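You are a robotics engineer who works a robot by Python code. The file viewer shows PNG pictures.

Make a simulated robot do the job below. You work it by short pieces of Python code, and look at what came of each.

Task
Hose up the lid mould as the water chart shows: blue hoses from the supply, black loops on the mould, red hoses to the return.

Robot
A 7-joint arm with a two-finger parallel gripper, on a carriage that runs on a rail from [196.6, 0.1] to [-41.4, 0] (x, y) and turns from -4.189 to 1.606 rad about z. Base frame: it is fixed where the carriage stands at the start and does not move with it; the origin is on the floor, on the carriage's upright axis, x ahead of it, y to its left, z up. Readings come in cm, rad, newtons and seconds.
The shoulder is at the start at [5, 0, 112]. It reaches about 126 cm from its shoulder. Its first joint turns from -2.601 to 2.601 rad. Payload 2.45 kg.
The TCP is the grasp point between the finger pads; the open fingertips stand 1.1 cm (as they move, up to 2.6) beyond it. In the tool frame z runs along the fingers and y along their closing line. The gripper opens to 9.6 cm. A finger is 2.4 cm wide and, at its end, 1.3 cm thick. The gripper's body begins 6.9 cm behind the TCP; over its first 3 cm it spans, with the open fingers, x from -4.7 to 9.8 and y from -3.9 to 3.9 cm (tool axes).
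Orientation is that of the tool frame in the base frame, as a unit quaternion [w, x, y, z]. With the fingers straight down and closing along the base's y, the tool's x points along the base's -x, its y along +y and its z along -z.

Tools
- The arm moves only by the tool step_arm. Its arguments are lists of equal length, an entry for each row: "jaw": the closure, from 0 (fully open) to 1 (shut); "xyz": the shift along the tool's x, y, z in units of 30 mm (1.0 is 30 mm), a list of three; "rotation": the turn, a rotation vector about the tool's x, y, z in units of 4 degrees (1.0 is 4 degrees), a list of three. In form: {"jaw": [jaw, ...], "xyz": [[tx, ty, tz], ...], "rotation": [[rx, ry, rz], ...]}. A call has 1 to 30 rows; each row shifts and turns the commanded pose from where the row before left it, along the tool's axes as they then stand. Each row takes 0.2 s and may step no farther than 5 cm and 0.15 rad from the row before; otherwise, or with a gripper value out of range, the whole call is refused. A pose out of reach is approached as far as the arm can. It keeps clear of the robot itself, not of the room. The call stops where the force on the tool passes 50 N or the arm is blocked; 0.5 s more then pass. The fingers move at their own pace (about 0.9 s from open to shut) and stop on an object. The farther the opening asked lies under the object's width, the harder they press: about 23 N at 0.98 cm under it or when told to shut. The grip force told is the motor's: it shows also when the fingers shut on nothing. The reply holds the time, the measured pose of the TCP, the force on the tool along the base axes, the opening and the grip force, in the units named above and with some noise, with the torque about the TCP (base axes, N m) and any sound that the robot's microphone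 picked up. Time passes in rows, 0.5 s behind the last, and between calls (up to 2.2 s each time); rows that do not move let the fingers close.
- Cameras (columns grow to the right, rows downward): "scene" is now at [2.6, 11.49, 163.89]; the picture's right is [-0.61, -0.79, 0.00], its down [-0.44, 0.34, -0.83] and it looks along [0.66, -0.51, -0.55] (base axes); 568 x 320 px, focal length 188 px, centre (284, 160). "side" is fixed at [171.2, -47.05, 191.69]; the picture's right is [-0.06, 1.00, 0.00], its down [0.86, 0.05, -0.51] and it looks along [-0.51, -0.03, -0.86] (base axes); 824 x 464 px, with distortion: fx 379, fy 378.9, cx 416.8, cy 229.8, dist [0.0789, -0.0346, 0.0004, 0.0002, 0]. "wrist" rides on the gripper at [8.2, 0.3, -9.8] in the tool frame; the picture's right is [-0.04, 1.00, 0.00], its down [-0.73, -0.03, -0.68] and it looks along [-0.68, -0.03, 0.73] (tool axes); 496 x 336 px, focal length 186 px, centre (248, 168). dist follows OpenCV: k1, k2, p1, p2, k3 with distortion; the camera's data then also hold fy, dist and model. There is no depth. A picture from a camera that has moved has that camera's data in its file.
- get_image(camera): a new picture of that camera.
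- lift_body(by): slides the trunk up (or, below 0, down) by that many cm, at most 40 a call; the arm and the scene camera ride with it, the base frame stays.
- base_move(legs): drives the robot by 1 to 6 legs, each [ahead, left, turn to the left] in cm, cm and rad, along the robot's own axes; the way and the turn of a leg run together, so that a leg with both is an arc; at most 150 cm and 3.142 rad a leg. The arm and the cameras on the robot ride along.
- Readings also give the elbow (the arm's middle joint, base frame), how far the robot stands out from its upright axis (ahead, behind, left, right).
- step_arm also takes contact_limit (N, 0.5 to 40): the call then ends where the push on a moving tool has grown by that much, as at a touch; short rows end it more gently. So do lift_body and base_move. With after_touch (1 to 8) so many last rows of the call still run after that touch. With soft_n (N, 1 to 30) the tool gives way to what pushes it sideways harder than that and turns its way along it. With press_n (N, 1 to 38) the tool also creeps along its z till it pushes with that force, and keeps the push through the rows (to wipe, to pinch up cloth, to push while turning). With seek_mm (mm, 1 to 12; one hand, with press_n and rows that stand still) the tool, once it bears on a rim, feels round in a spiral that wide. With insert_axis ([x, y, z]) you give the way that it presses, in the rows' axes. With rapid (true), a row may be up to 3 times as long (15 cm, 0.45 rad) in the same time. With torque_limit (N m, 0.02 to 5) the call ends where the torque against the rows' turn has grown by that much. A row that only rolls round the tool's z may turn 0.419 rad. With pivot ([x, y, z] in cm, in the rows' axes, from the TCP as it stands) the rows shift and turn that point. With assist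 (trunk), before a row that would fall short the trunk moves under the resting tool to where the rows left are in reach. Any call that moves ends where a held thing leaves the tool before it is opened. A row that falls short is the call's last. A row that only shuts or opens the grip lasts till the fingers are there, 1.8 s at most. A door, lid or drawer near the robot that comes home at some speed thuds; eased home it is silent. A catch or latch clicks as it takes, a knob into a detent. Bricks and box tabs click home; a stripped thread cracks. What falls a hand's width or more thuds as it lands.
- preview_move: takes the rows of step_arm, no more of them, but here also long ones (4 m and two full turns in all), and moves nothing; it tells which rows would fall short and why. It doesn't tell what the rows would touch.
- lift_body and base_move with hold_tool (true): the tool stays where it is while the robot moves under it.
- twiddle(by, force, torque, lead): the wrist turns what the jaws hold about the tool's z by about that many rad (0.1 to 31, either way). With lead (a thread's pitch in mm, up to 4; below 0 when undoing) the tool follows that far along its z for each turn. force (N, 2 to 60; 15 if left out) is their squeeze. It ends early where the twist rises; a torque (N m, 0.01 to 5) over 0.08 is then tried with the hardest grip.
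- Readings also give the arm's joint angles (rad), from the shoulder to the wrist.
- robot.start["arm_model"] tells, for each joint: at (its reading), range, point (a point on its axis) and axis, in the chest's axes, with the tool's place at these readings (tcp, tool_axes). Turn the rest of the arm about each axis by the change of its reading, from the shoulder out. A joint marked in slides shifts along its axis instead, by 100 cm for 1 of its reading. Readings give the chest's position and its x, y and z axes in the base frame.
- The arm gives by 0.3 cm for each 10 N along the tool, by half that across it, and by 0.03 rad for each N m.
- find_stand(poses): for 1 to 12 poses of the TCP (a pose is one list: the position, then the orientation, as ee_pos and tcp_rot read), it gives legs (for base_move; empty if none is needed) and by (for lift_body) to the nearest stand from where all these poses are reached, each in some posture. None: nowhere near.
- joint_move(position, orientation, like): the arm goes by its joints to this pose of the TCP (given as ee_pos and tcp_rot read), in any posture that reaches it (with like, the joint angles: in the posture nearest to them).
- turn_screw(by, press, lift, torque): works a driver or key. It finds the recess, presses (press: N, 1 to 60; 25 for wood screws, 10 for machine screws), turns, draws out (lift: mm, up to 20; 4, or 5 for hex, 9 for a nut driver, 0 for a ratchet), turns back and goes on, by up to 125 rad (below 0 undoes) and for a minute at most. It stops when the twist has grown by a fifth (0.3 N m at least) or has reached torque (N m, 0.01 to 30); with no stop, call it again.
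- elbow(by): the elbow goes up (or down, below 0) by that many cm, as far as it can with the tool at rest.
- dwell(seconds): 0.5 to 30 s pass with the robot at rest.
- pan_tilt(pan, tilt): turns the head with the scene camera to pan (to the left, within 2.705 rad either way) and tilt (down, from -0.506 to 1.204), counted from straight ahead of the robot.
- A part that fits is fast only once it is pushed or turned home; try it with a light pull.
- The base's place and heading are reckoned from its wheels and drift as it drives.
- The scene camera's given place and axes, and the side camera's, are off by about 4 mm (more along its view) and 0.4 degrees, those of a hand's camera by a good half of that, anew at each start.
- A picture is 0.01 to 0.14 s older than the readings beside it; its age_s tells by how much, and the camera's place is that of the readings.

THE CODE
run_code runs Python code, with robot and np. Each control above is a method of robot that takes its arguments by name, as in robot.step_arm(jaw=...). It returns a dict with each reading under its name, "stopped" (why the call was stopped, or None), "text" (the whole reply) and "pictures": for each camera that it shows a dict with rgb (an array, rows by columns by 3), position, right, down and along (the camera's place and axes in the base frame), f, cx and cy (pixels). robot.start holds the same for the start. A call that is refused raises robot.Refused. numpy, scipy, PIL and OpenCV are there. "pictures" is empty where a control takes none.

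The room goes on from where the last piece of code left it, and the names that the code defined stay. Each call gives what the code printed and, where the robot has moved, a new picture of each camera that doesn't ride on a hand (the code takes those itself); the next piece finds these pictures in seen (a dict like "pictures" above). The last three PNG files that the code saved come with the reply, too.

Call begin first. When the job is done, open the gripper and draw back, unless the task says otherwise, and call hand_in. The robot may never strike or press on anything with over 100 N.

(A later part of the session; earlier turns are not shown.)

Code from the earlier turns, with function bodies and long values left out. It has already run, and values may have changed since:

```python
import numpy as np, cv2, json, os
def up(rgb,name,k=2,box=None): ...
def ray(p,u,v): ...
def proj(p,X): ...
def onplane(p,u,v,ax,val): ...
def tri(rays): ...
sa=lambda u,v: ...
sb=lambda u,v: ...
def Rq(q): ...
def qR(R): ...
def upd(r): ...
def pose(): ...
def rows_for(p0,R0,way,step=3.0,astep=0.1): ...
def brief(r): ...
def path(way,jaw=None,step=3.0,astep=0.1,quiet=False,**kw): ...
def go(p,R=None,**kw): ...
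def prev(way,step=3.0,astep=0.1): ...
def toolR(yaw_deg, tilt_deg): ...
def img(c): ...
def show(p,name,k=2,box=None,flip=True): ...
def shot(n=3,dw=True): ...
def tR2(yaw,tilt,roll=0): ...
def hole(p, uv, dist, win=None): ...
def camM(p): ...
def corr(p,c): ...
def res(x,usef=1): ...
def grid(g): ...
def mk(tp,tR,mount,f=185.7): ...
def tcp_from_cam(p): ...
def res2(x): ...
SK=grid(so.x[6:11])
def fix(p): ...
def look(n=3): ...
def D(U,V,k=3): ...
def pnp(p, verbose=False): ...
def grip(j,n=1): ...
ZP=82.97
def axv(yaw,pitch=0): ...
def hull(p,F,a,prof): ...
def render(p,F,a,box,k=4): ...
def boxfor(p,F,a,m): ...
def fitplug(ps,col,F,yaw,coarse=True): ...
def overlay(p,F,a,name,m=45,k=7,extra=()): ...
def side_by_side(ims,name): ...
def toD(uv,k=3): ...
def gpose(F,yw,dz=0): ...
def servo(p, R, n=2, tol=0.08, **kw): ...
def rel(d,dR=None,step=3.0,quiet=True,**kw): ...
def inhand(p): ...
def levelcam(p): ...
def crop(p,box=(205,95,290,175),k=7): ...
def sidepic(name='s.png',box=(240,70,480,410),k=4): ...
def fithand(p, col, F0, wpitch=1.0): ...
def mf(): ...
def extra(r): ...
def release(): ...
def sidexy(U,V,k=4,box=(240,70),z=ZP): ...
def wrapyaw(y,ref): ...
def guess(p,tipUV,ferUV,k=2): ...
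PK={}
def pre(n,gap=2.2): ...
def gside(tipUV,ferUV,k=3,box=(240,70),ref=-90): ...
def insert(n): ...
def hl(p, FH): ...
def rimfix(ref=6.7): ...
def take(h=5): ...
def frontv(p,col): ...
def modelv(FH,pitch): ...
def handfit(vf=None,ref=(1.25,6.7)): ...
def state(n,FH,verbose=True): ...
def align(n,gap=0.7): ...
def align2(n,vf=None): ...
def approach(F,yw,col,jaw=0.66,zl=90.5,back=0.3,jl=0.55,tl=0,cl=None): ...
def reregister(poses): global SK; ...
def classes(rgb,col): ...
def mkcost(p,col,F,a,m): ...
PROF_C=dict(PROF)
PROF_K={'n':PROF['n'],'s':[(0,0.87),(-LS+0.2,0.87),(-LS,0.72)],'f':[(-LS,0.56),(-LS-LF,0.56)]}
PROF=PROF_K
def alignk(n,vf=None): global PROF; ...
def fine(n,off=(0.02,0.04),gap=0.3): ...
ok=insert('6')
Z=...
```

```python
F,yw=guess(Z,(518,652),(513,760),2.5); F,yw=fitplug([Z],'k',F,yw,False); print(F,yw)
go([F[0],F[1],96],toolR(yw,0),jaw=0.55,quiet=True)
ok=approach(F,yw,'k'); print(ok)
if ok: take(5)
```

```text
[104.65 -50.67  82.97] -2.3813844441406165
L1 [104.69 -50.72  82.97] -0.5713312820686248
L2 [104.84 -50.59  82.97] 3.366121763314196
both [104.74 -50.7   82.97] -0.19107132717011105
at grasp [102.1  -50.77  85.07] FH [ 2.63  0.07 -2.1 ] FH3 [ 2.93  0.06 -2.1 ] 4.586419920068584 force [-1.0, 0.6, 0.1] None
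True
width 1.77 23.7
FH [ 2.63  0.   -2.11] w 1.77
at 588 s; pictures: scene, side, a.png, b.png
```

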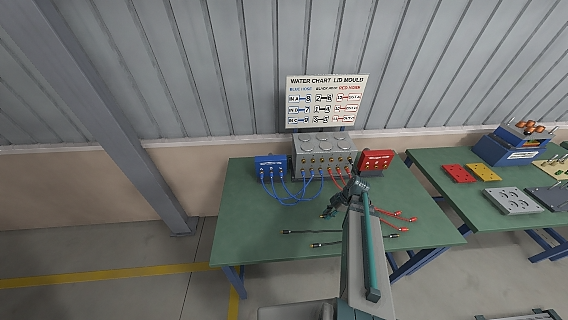

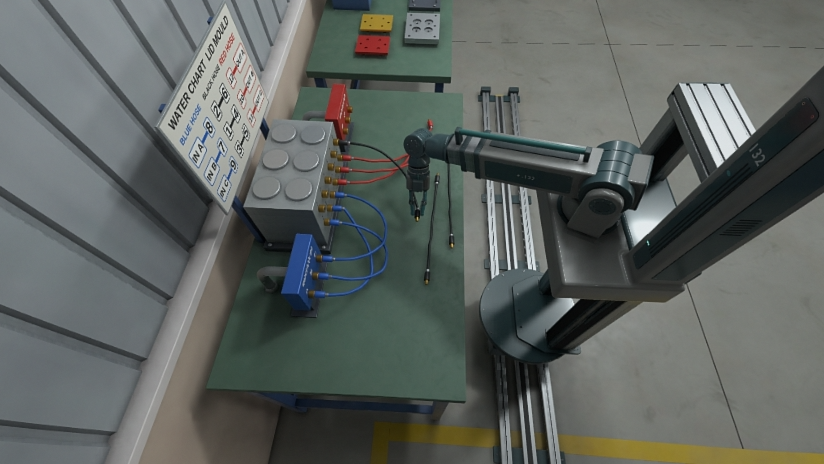

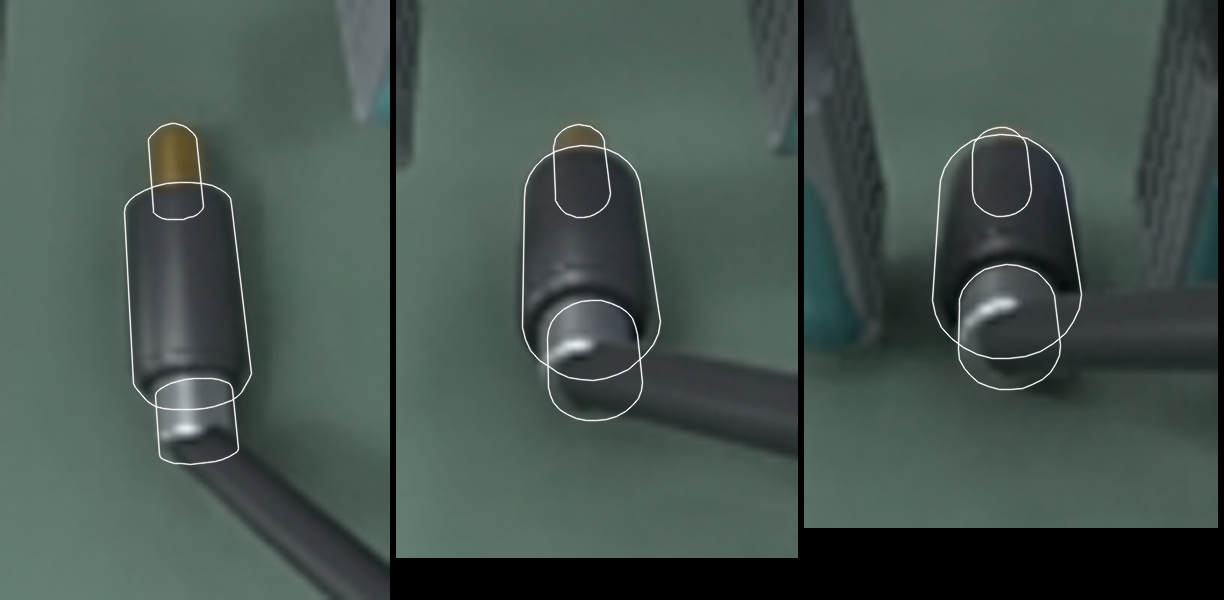

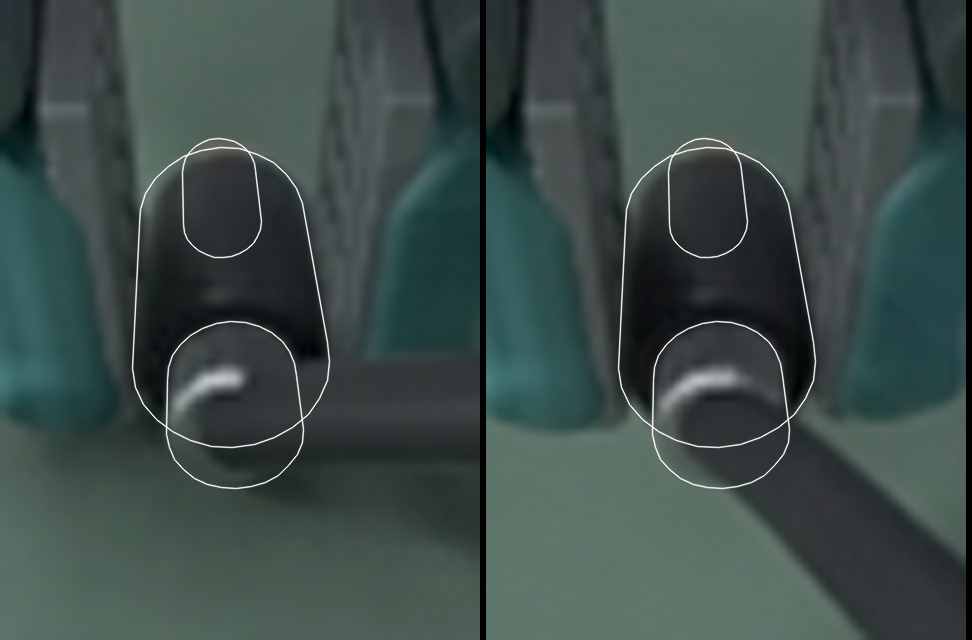

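```python
path([([103,-55,99],toolR(-10,25)),([105,-64,103],toolR(-55,25)),([105.4,-69.5,102],toolR(-85,25)),pre('2')],step=2,astep=0.08)
print(alignk('2')); fine('2'); sidepic(k=3)
```

```text
pos [105.45, -71.25, 101.73] q [0.153, 0.69, 0.691, -0.152] F [0.1, 0.8, -0.7] T [0.0, 0.01, 0.01] w 1.77 g 23.1 stop None
   >> joints allow a turn about the tool's z of: [3.142, -2.793]
rim 6.51 174 dz 0.014
aligned 2 1 [-0.01  0.69  0.02] [-0.39  0.19]
True
fine 2 [0.06 0.3  0.05]
at 599 s; pictures: scene, side, c.png, s.png
```

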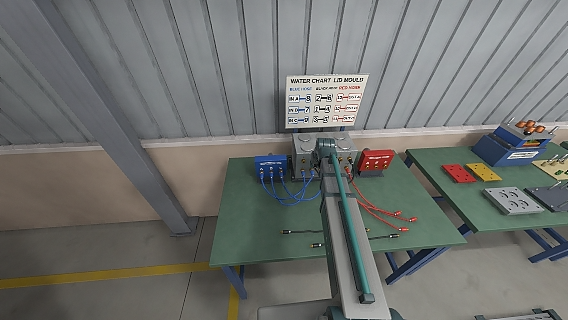

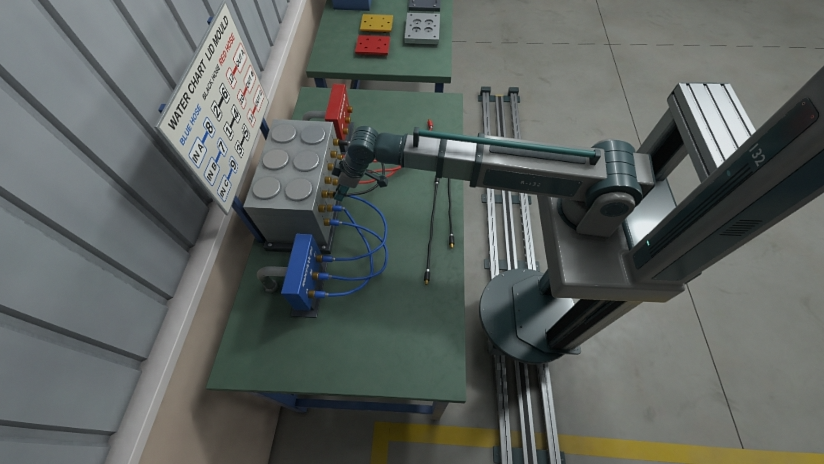

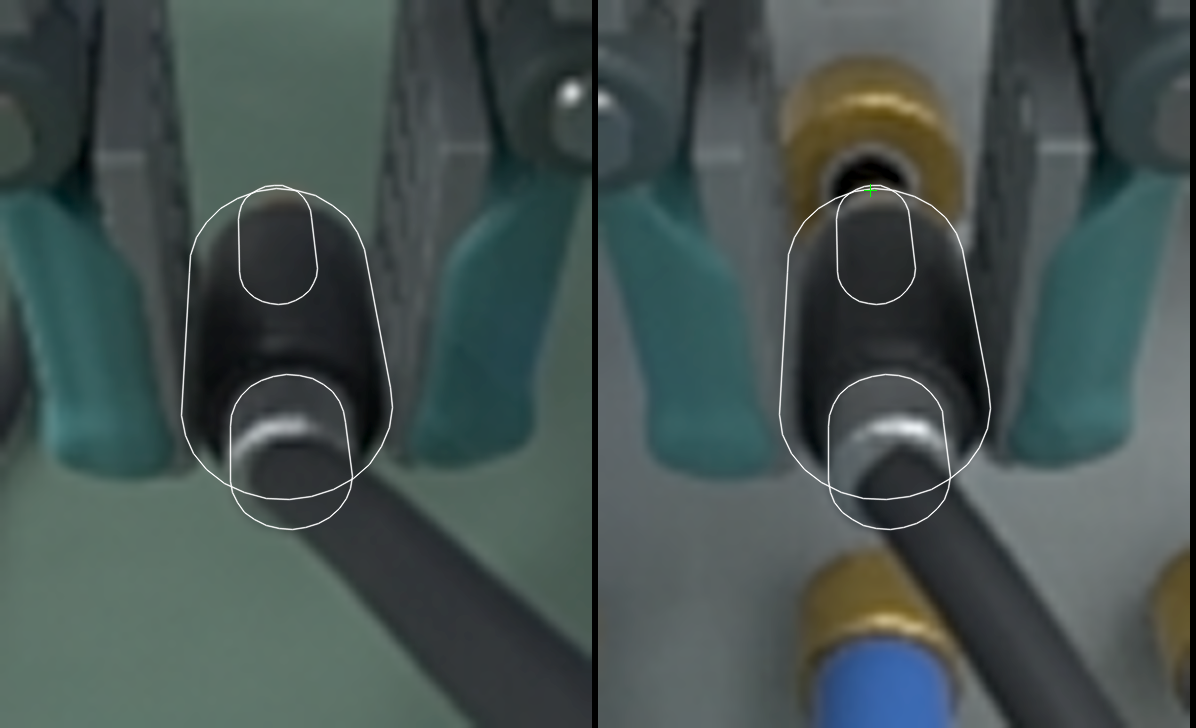

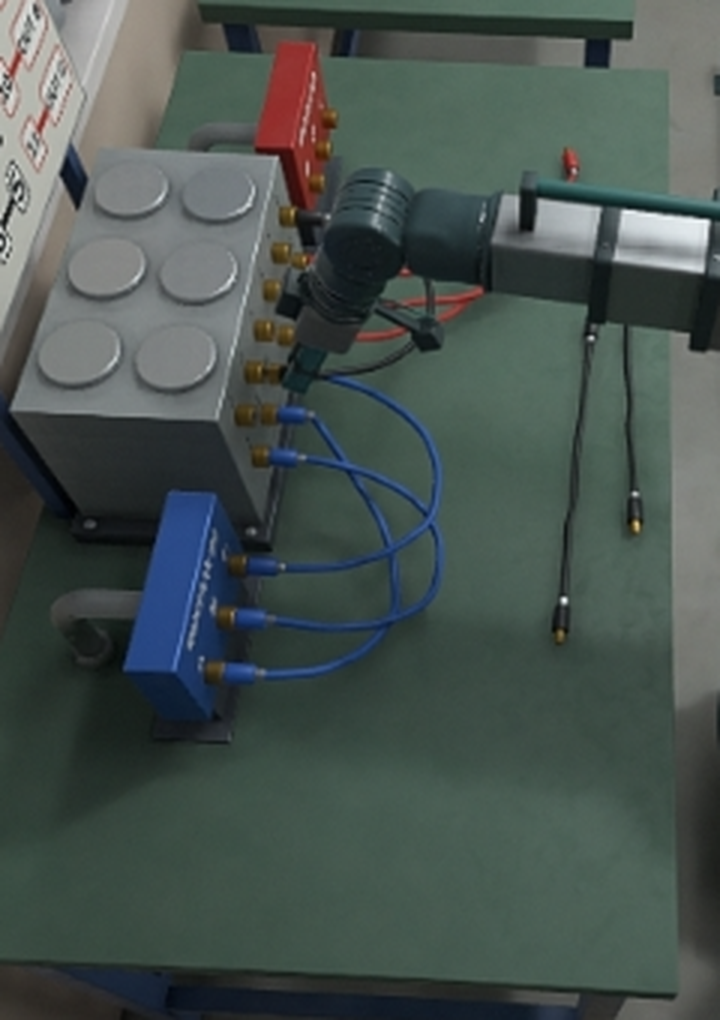

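```python
fine('2',off=(0.03,0.12))
ok=insert('2'); print(ok)
if ok:
    release(); Z=look(); show(Z,'a.png',2)
    F,yw=gside((594,309),(591,340)); print(F,yw)
    print(prev([([92,-58,108],toolR(-130,10)),([F[0],F[1],96],toolR(yw,0)),([F[0],F[1],90.5],toolR(yw,0)),gpose(F,yw,3),gpose(F,yw,0)]))
    sidepic(k=3)
```

```text
fine 1 [0.06 0.31 0.15]
entered [ 0.07 -0.45  0.1 ] [ 1.04  5.46 -0.31]
  push [ 0.75  6.68 -0.8 ] 
  push [ 0.72 10.01 -1.3 ] 
  push [ 1.32 14.49 -1.59] 
  push [ 1.25 13.17 -1.82] 
  push [ 1.02 12.32 -1.01] heard: snap
snap True depth [ 0.06 -1.37  0.09]
pull [ 2.4  -7.69 -1.7 ] depth [ 0.06 -1.37  0.11]
True
[ 83.37 -44.51  82.97] -182.65171239875218
would fall short: row 24, 25 (row 24: joint 3, 4 at its end (1 is at the shoulder); short by 0.8 cm and 0.087 rad; the last pose is in reach with the trunk moved by -35.0 cm; with assist the robot looks for a place from which the rows are in reach)
at 619 s; pictures: scene, side, d.png, a.png, s.png
```

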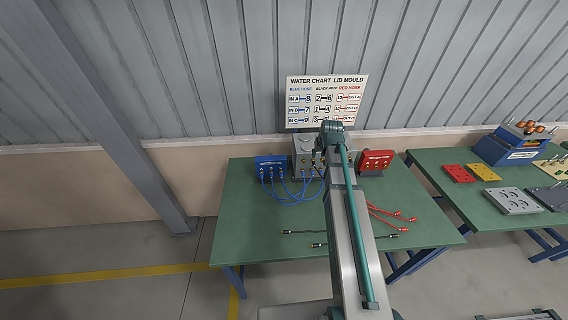

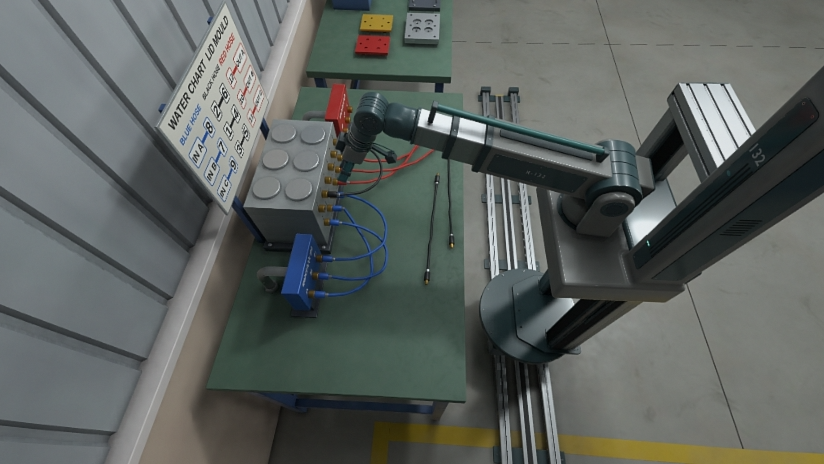

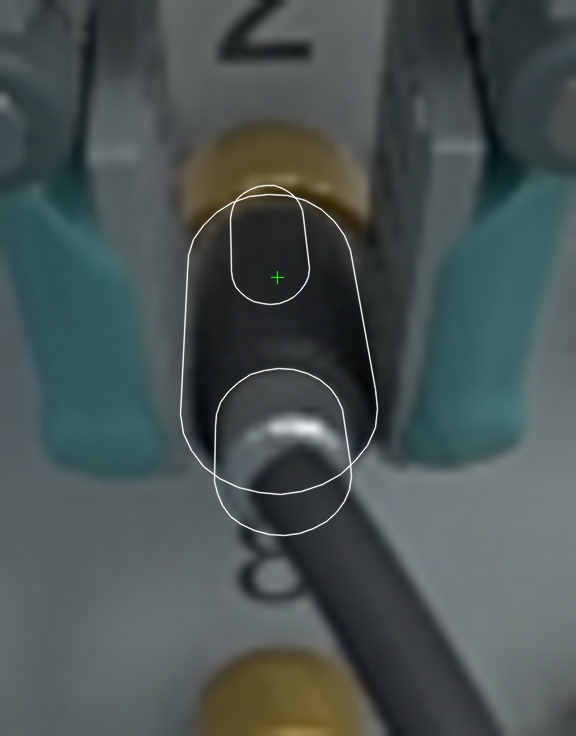

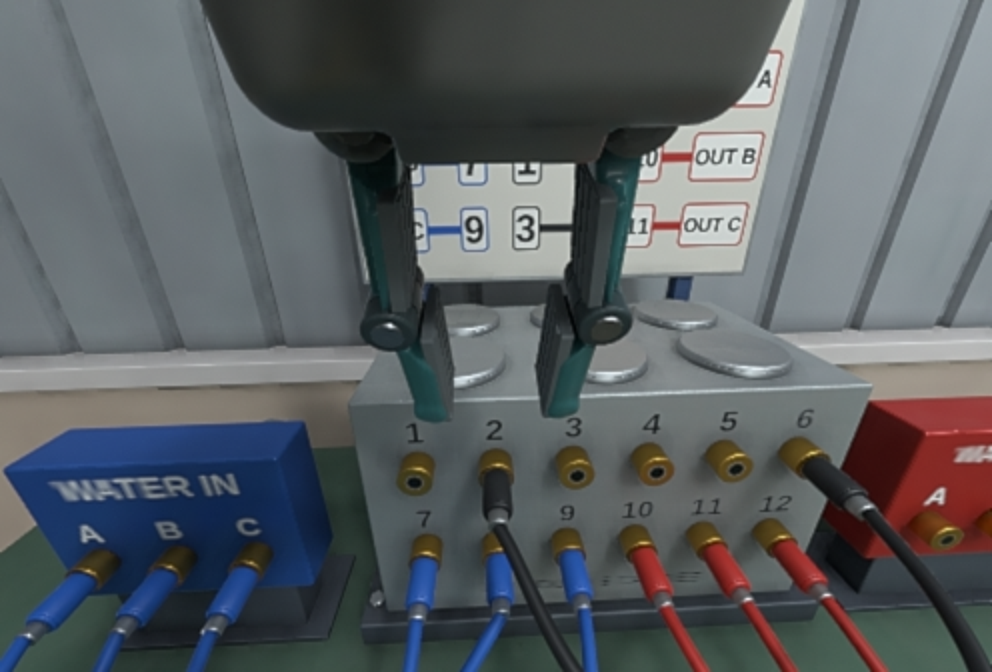

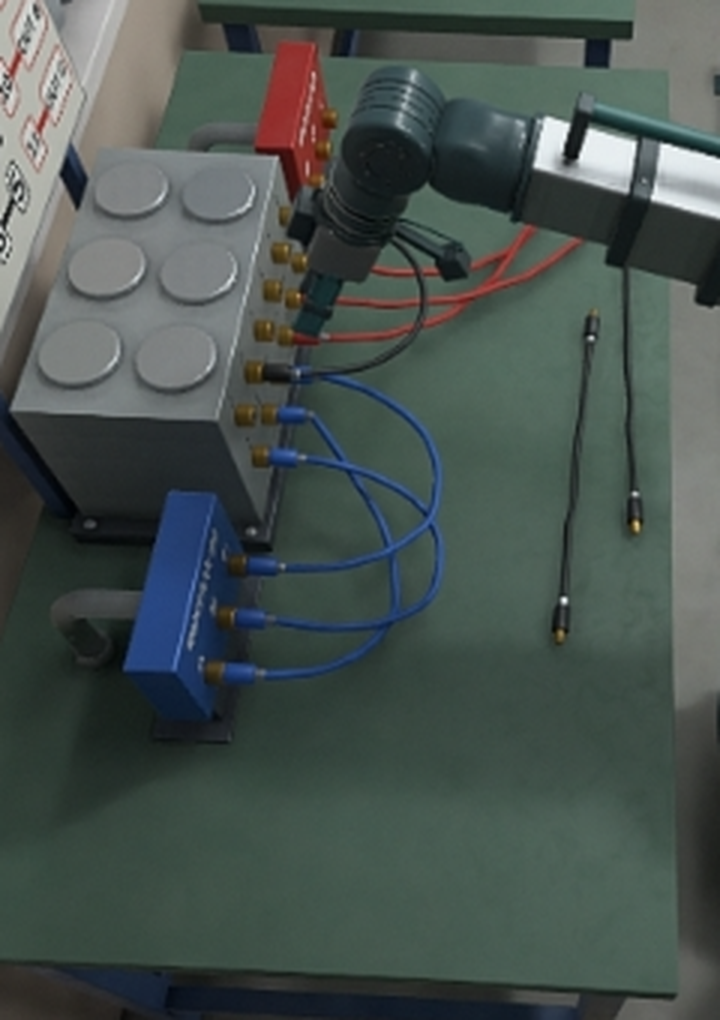

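```python
go([102,-66,110],toolR(-90,22),quiet=True)
r=upd(robot.base_move(legs=[[0,16,0]],hold_tool=True)); print(r['robot x, y, heading'],r['stopped'])
x,ps=reregister([([103,-69,107],(-90,25)),([96,-69,107],(-90,25)),([90,-69,107],(-90,25)),([72,-68,104],(-90,25))])
F,yw=gside((594,309),(591,340))
print(prev([([80,-58,108],toolR(-130,10)),([F[0],F[1],96],toolR(yw,0)),([F[0],F[1],90.5],toolR(yw,0)),gpose(F,yw,3),gpose(F,yw,0),gpose(F,yw,5),([87,-54,102],toolR(-170,25)),([89,-65,104],toolR(-135,25)),pre('5')]))
```

```text
[127.6, -0.03, -1.56] None
12 obs; shift [0.01 0.06 0.05] yaw deg 0.07611279093192834 rms 0.037096683885998495
Traceback (most recent call last):
  File "code55", line 6, in <module>
    print(prev([([80,-58,108],toolR(-130,10)),([F[0],F[1],96],toolR(yw,0)),([F[0],F[1],90.5],toolR(yw,0)),gpose(F,yw,3),gpose(F,yw,0),gpose(F,yw,5),([87,-54,102],toolR(-170,25)),([89,-65,104],toolR(-135,25)),pre('5')]))
          ~~~~^^^^^^^^^^^^^^^^^^^^^^^^^^^^^^^^^^^^^^^^^^^^^^^^^^^^^^^^^^^^^^^^^^^^^^^^^^^^^^^^^^^^^^^^^^^^^^^^^^^^^^^^^^^^^^^^^^^^^^^^^^^^^^^^^^^^^^^^^^^^^^^^^^^^^^^^^^^^^^^^^^^^^^^^^^^^^^^^^^^^^^^^^^^^^^^^^^^^^^^^^^^^
  File "code3", line 40, in prev
    r=robot.preview_move(jaw=[ST['jaw']]*len(xyz),xyz=xyz,rotation=rot); return r['text']
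Refused: jaw must be a list of 1 to 30 entries
at 631 s; pictures: scene, side
```

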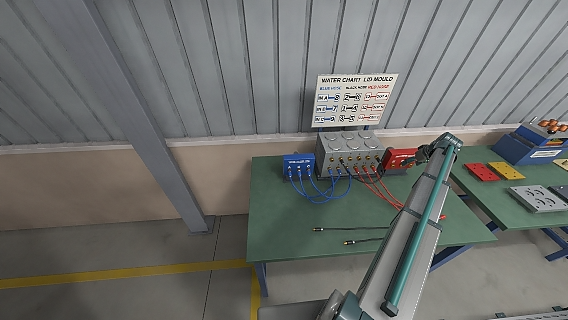

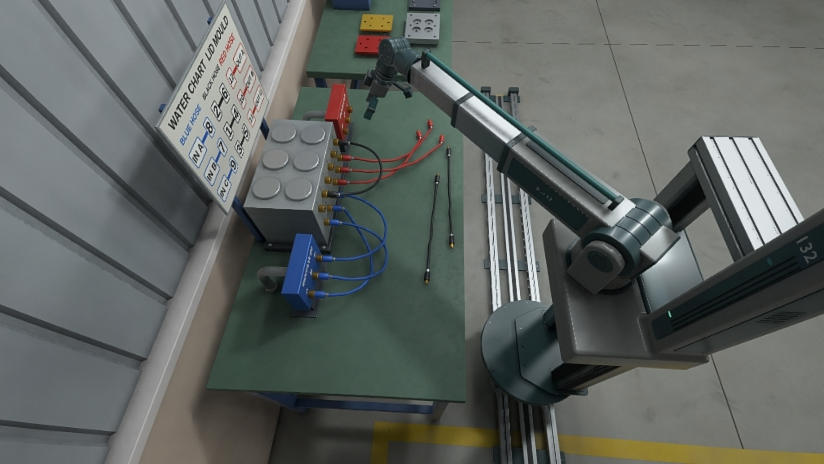

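```python
t=prev([([80,-58,108],toolR(-130,10)),([F[0],F[1],96],toolR(yw,0)),([F[0],F[1],90.5],toolR(yw,0)),gpose(F,yw,3),gpose(F,yw,0),gpose(F,yw,5),([87,-54,102],toolR(-170,25)),([89,-65,104],toolR(-135,25)),pre('5')],10,0.4); print(t)
if 'short' not in t:
    path([([80,-58,108],toolR(-130,10)),([F[0],F[1],96],toolR(yw,0))],jaw=0.55,quiet=True)
    ok=approach(F,yw,'k'); print(ok)
    if ok and take(5):
        path([([87,-54,102],toolR(-170,25)),([89,-65,104],toolR(-135,25)),([89.8,-70,103],toolR(-100,25)),pre('5')],step=2,astep=0.08)
        print(alignk('5')); sidepic(k=3)
```

```text
every row is in reach
L1 [ 83.56 -44.47  82.97] -184.13254733990445
L2 [ 83.46 -44.46  82.97] -182.67763410295018
both [ 83.55 -44.46  82.97] -183.36691780115393
at grasp [ 86.14 -44.62  85.14] FH [ 2.59 -0.01 -2.17] FH3 [ 2.62 -0.11 -2.17] -182.5284739698749 force [-0.7, 0.5, 0.0] None
True
width 1.77 23.0
FH [ 2.59  0.   -2.15] w 1.77
pos [89.76, -70.93, 101.82] q [0.155, 0.69, 0.69, -0.154] F [-0.4, 0.3, -1.6] T [-0.02, 0.0, -0.03] w 1.77 g 23.5 stop None
   >> joints allow a turn about the tool's z of: [3.491, -2.269]
rim 6.39 170 dz 0.023
aligned 5 1 [ 0.05  0.72 -0.03] [-0.1  0.2]
True
at 655 s; pictures: scene, side, b.png, c.png, s.png
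```

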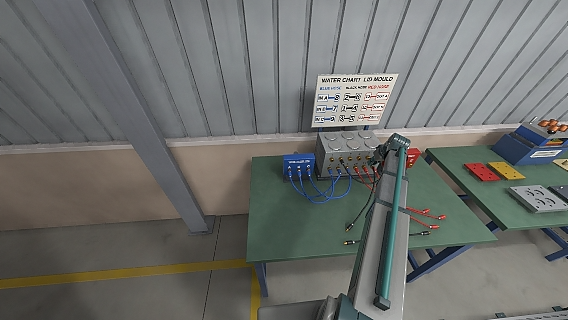

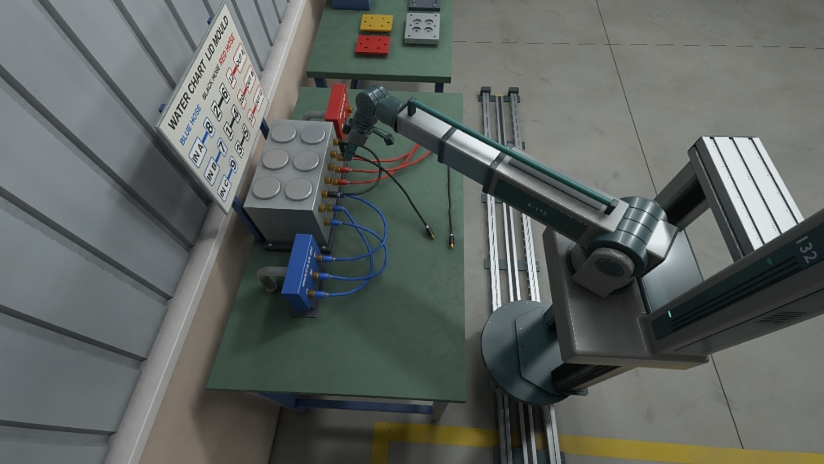

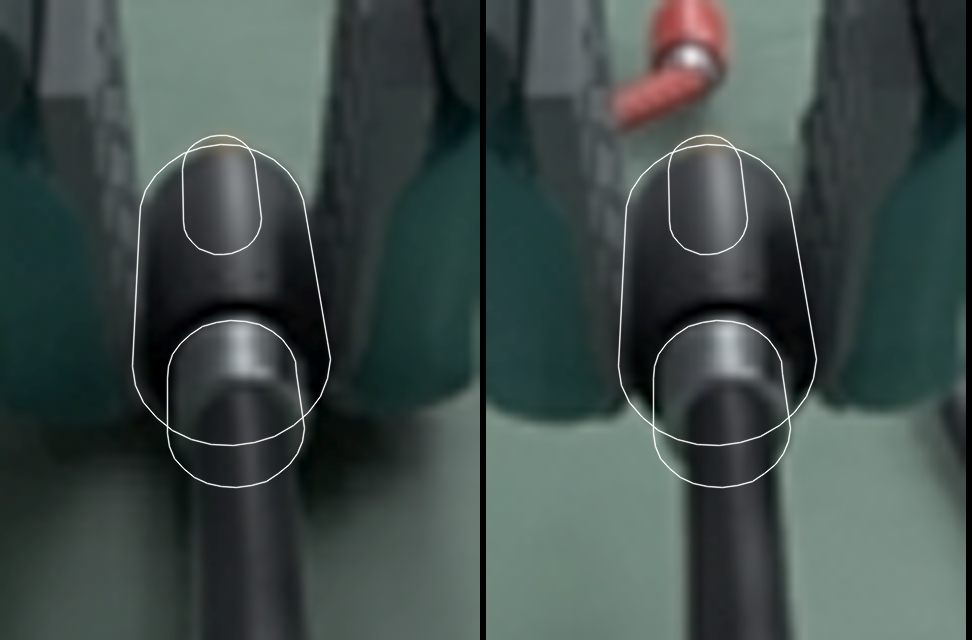

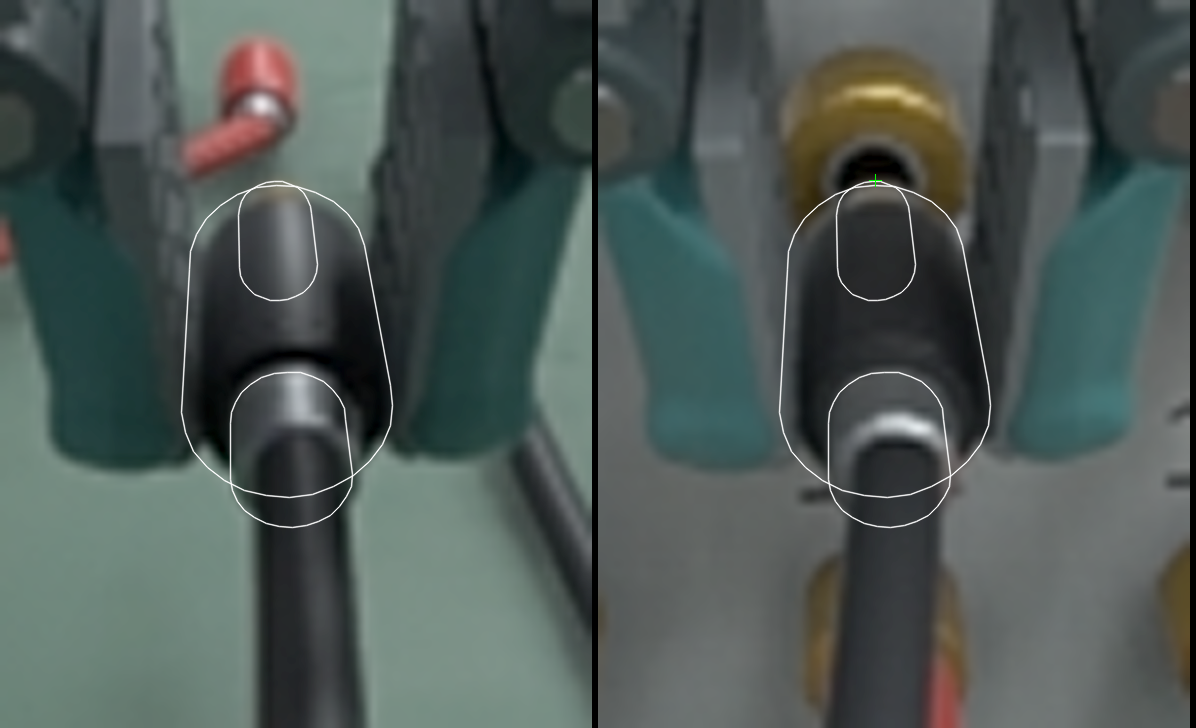

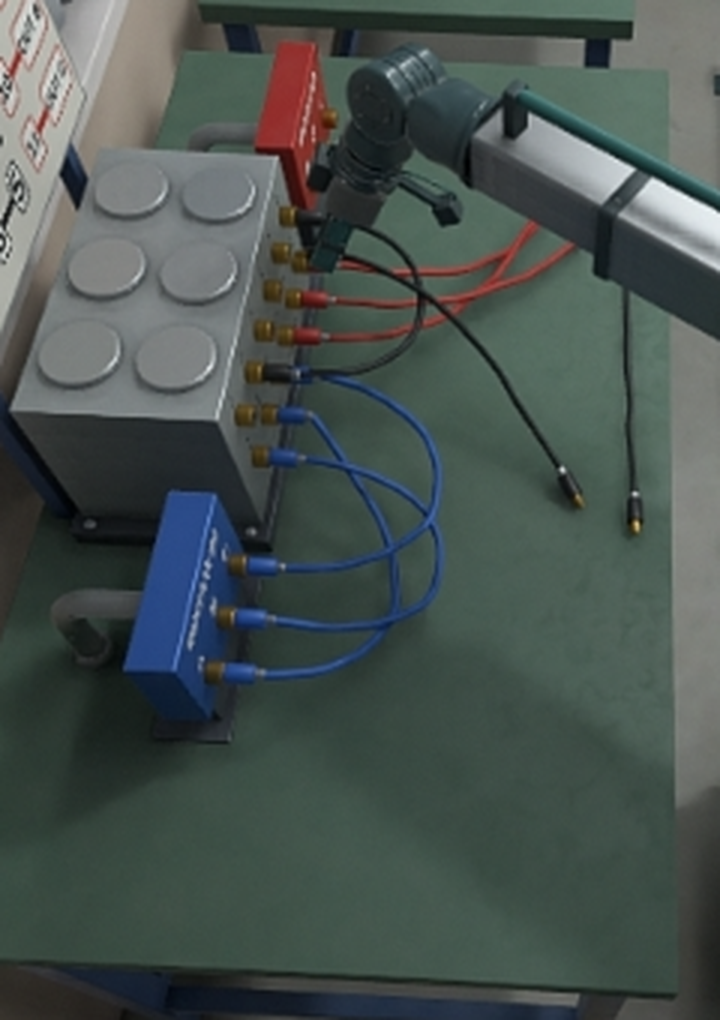

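```python
fine('5',off=(0.04,0.09))
ok=insert('5'); print(ok)
if ok:
    release()
    path([([95,-62,111],toolR(-60,10)),([106,-54,103],toolR(10,0))],jaw=0.4,quiet=True)
    Z=look(); show(Z,'a.png',2.5); sidepic(k=3)
```

```text
fine 1 [0.01 0.24 0.05]
entered [ 0.07 -0.5   0.04] [ 0.69  6.31 -0.42]
  push [ 0.97  5.95 -0.55] 
  push [ 1.02  9.99 -0.96] 
  push [-0.14 14.76 -1.64] 
  push [-0.11 16.64 -1.4 ] 
  push [-0.14 12.37 -1.87] heard: snap
snap True depth [ 0.07 -1.43  0.05]
pull [ 0.24 -8.69 -1.8 ] depth [ 0.06 -1.4   0.07]
True
at 684 s; pictures: scene, side, d.png, a.png, s.png
```

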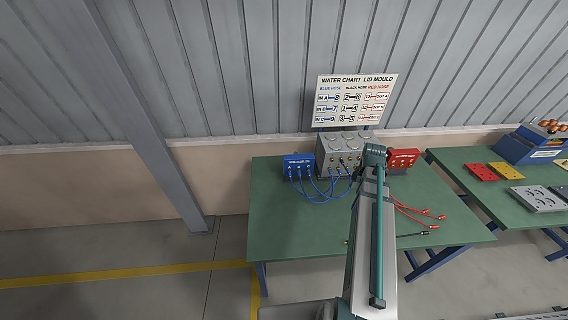

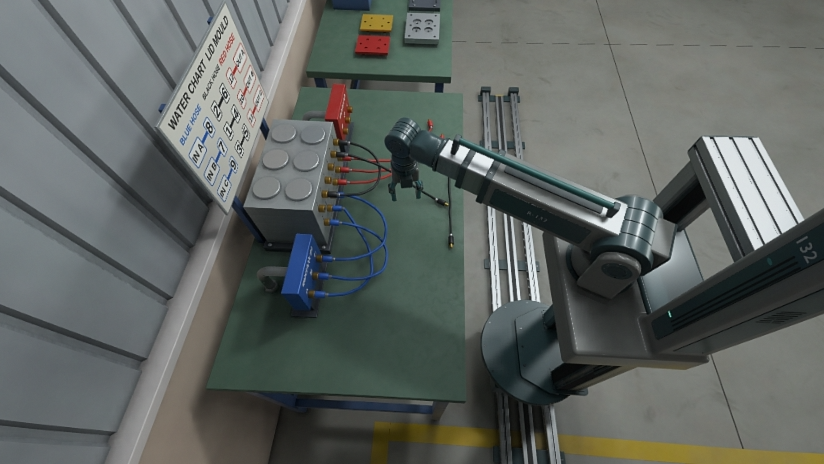

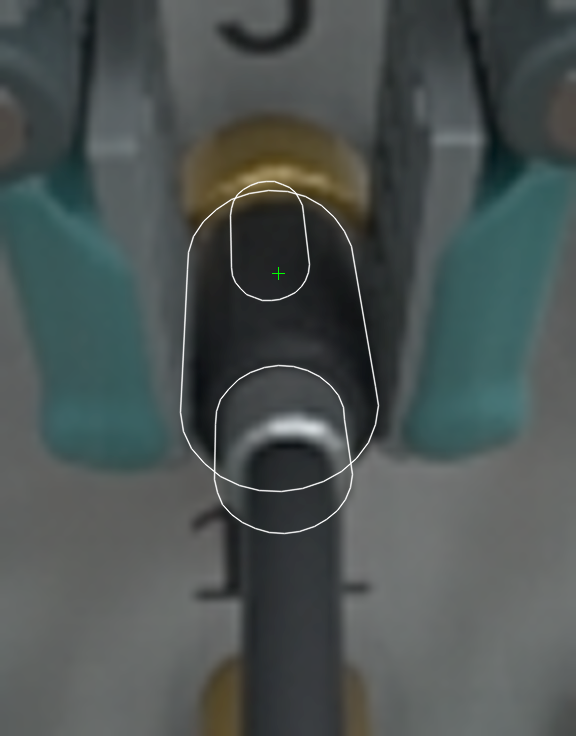

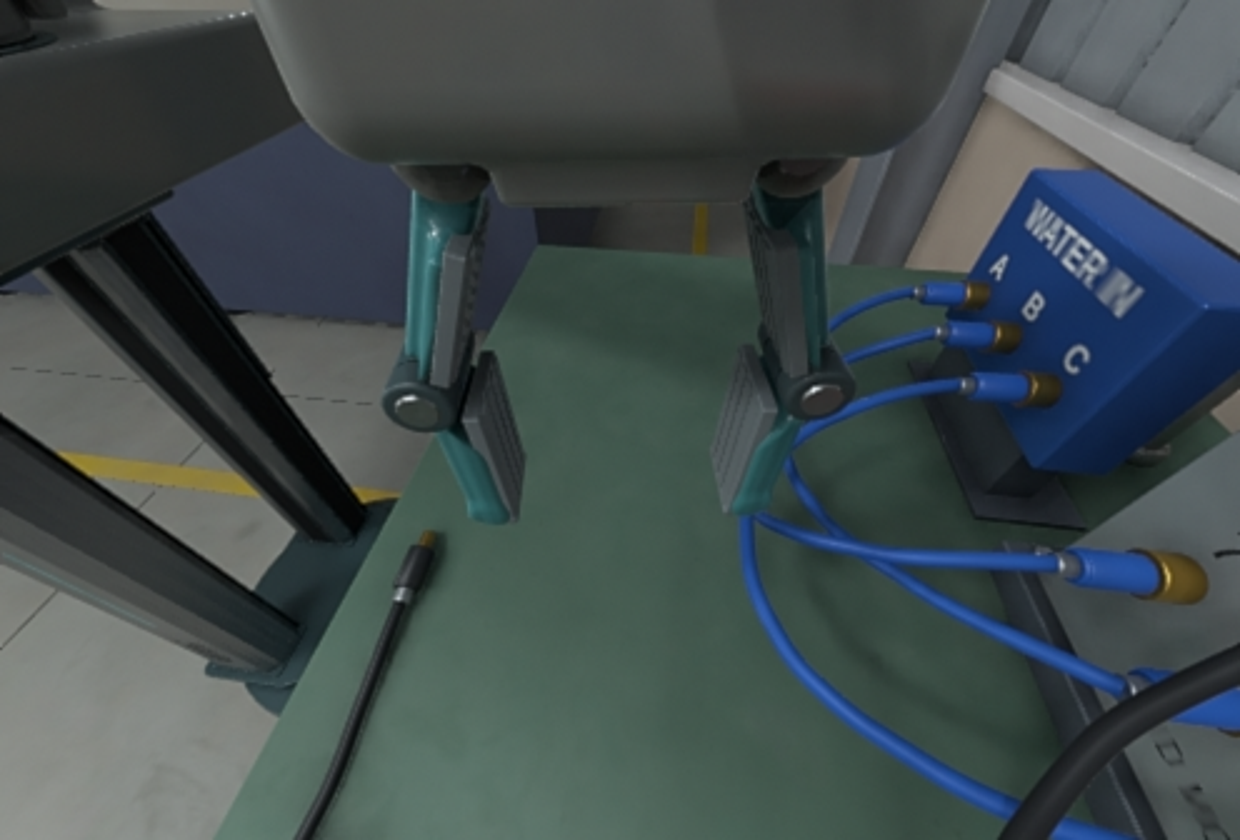

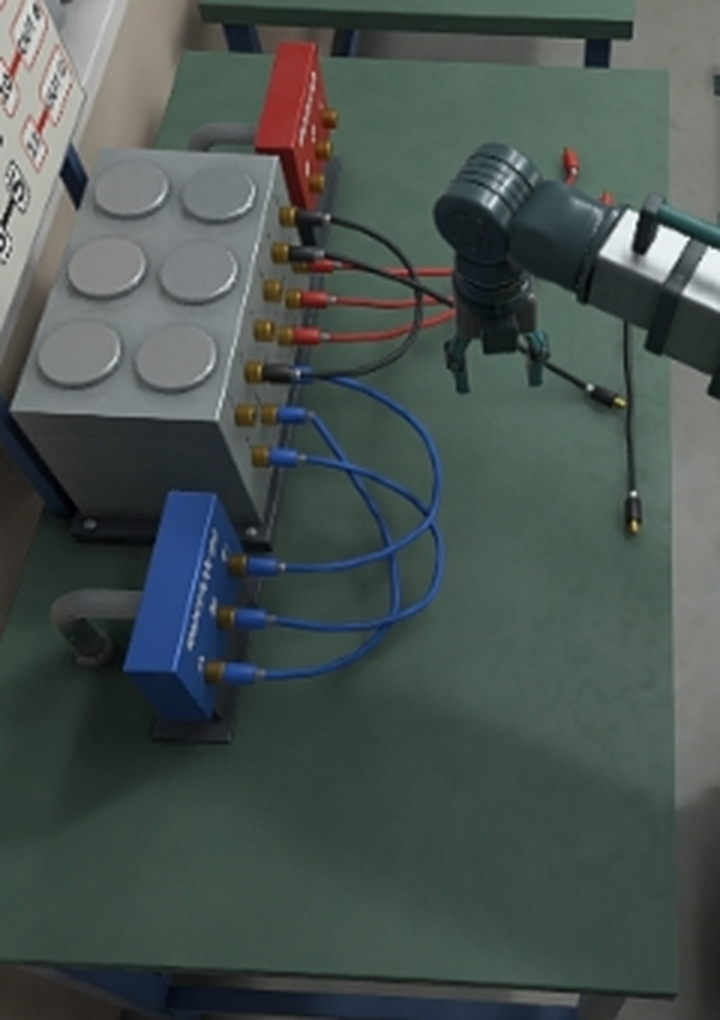

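```python
F,yw=gside((628,405),(590,388),ref=0); print(F,yw)
C=F-1.6*axv(yw)
path([([100,-48,103],toolR(-60,0)),([C[0],C[1],98],toolR(yw-180,0)),([C[0],C[1],91],toolR(yw-180,0))],jaw=0.5)
L1=look(); show(L1,'b.png',2)
F,yw=fitplug([L1],'k',F,yw); print(F,yw); overlay(L1,F,axv(yw),'a.png',40,7); sidepic(k=3)
```

```text
[ 95.31 -41.37  82.97] 64.1715473249044
pos [94.47, -42.57, 91.13] q [0.0, 0.847, 0.532, -0.001] F [-0.1, 0.1, 0.1] T [0.01, 0.02, -0.01] w 4.75 g 0.1 stop None
   >> joints allow a turn about the tool's z of: [3.142, -2.618]
[ 95.34 -41.69  82.97] 64.18431276621259
at 690 s; pictures: scene, side, b.png, a.png, s.png
```

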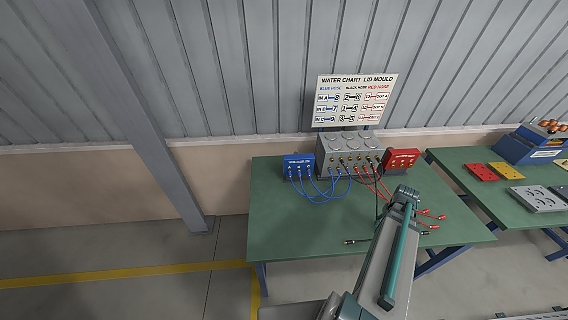

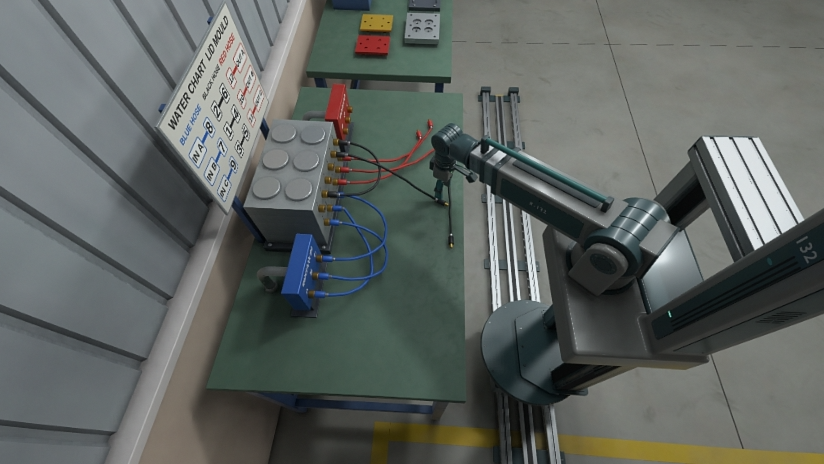

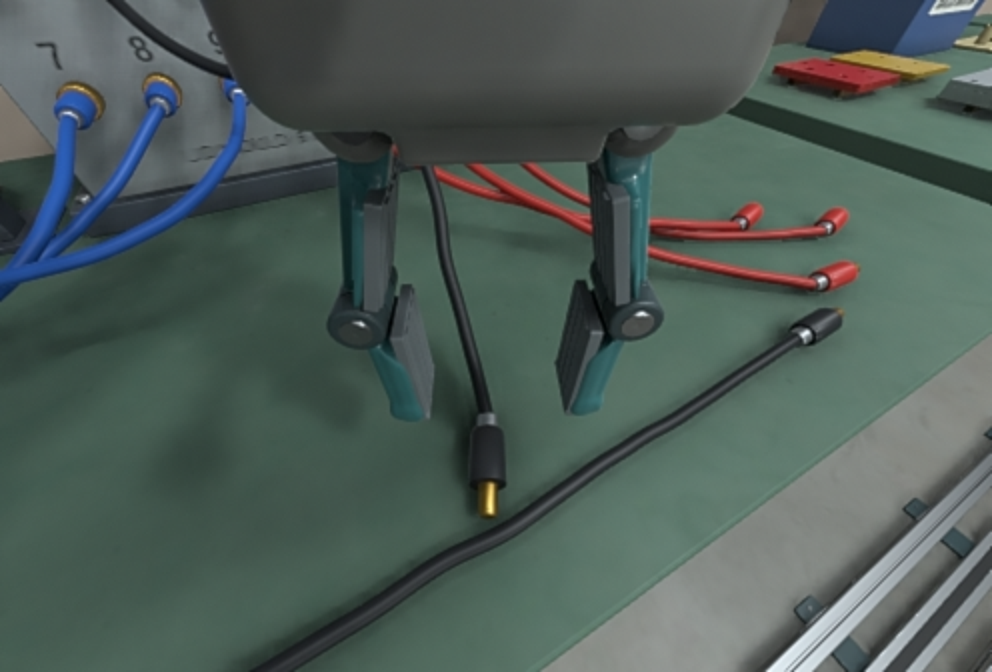

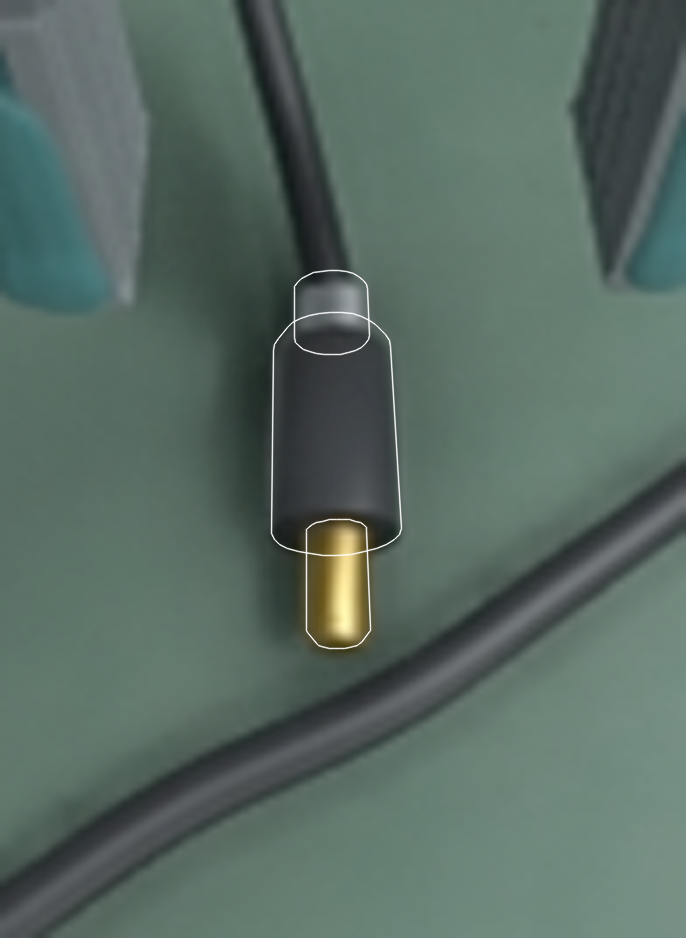

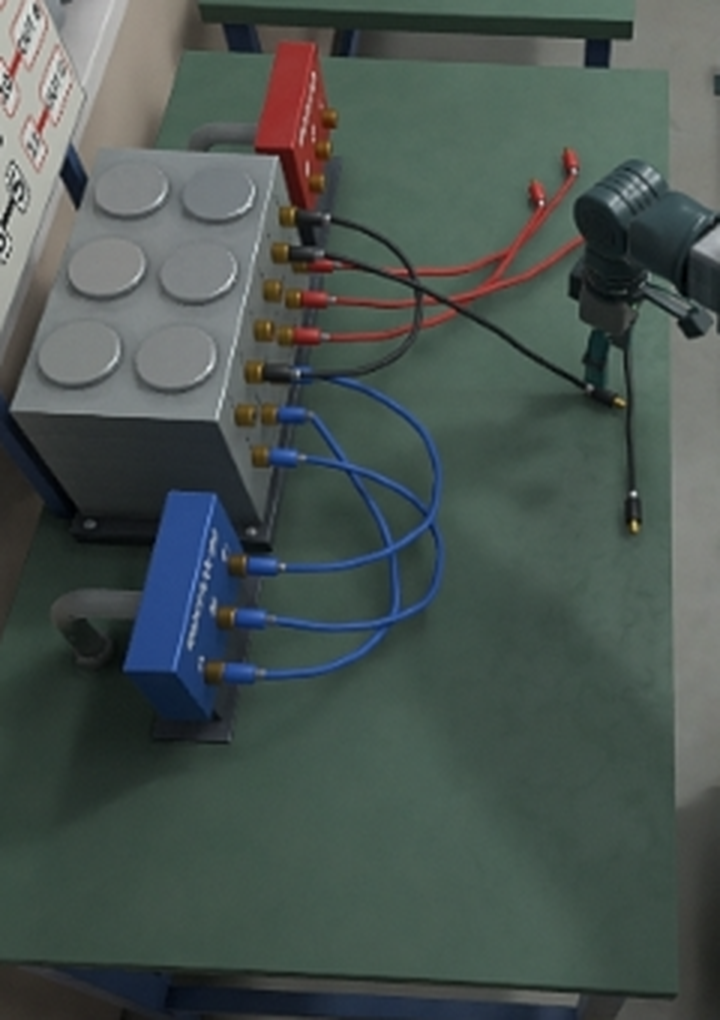

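```python
def relay(F,yw,C2,yw2,flip=180,lift=1.5,mid=None,jaw=0.69):
    C=F-1.8*axv(yw); C[2]=84.85
    grip(jaw)
    L=look(1); r=rel(C+[0,0,1.5]-L['tp'],toolR(yw-flip,0)*L['tR'].inv(),step=1.2,contact_limit=4)
    L=look(1); r=rel(C-L['tp'],step=0.4,contact_limit=3,quiet=False)
    if r['stopped']: return False
    r=grip(1.0); print('w',r['gripper_width'])
    rel([0,0,lift],step=1)
    way=[(np.array([m[0],m[1],84.85+lift]),toolR(m[2]-flip,0)) for m in (mid or [])]+[(np.array([C2[0],C2[1],84.85+lift]),toolR(yw2-flip,0))]
    r=path(way,step=1.2,astep=0.07,contact_limit=6)
    L=look(1); rel([0,0,84.88-L['tp'][2]],step=0.4,contact_limit=3)
    grip(0.62); rel([0,0,7],step=1.5); return True
relay(F,yw,(105.8,-50.5),-3,mid=[(100.5,-46,35)])
L1=look(); show(L1,'b.png',2)
F=np.array([105.8,-50.5,ZP])+1.8*axv(-3); F,yw=fitplug([L1],'k',F,-3); print(F,yw); overlay(L1,F,axv(yw),'a.png',40,7); sidepic(k=3)
```

```text
pos [94.49, -43.22, 84.85] q [0.001, 0.846, 0.533, 0.0] F [-0.1, -0.5, -0.2] T [-0.01, -0.02, 0.03] w 2.95 g 0.0 stop None
   >> joints allow a turn about the tool's z of: [3.142, -2.618]
w 1.75
pos [105.62, -50.5, 86.29] q [-0.001, 1.0, -0.029, -0.001] F [1.0, 1.1, -0.4] T [0.01, 0.02, -0.01] w 1.75 g 22.5 stop None
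   >> joints allow a turn about the tool's z of: [1.745, -4.189]
[106.95 -50.54  82.97] -24.592219662479344
at 708 s; pictures: scene, side, b.png, a.png, s.png
```

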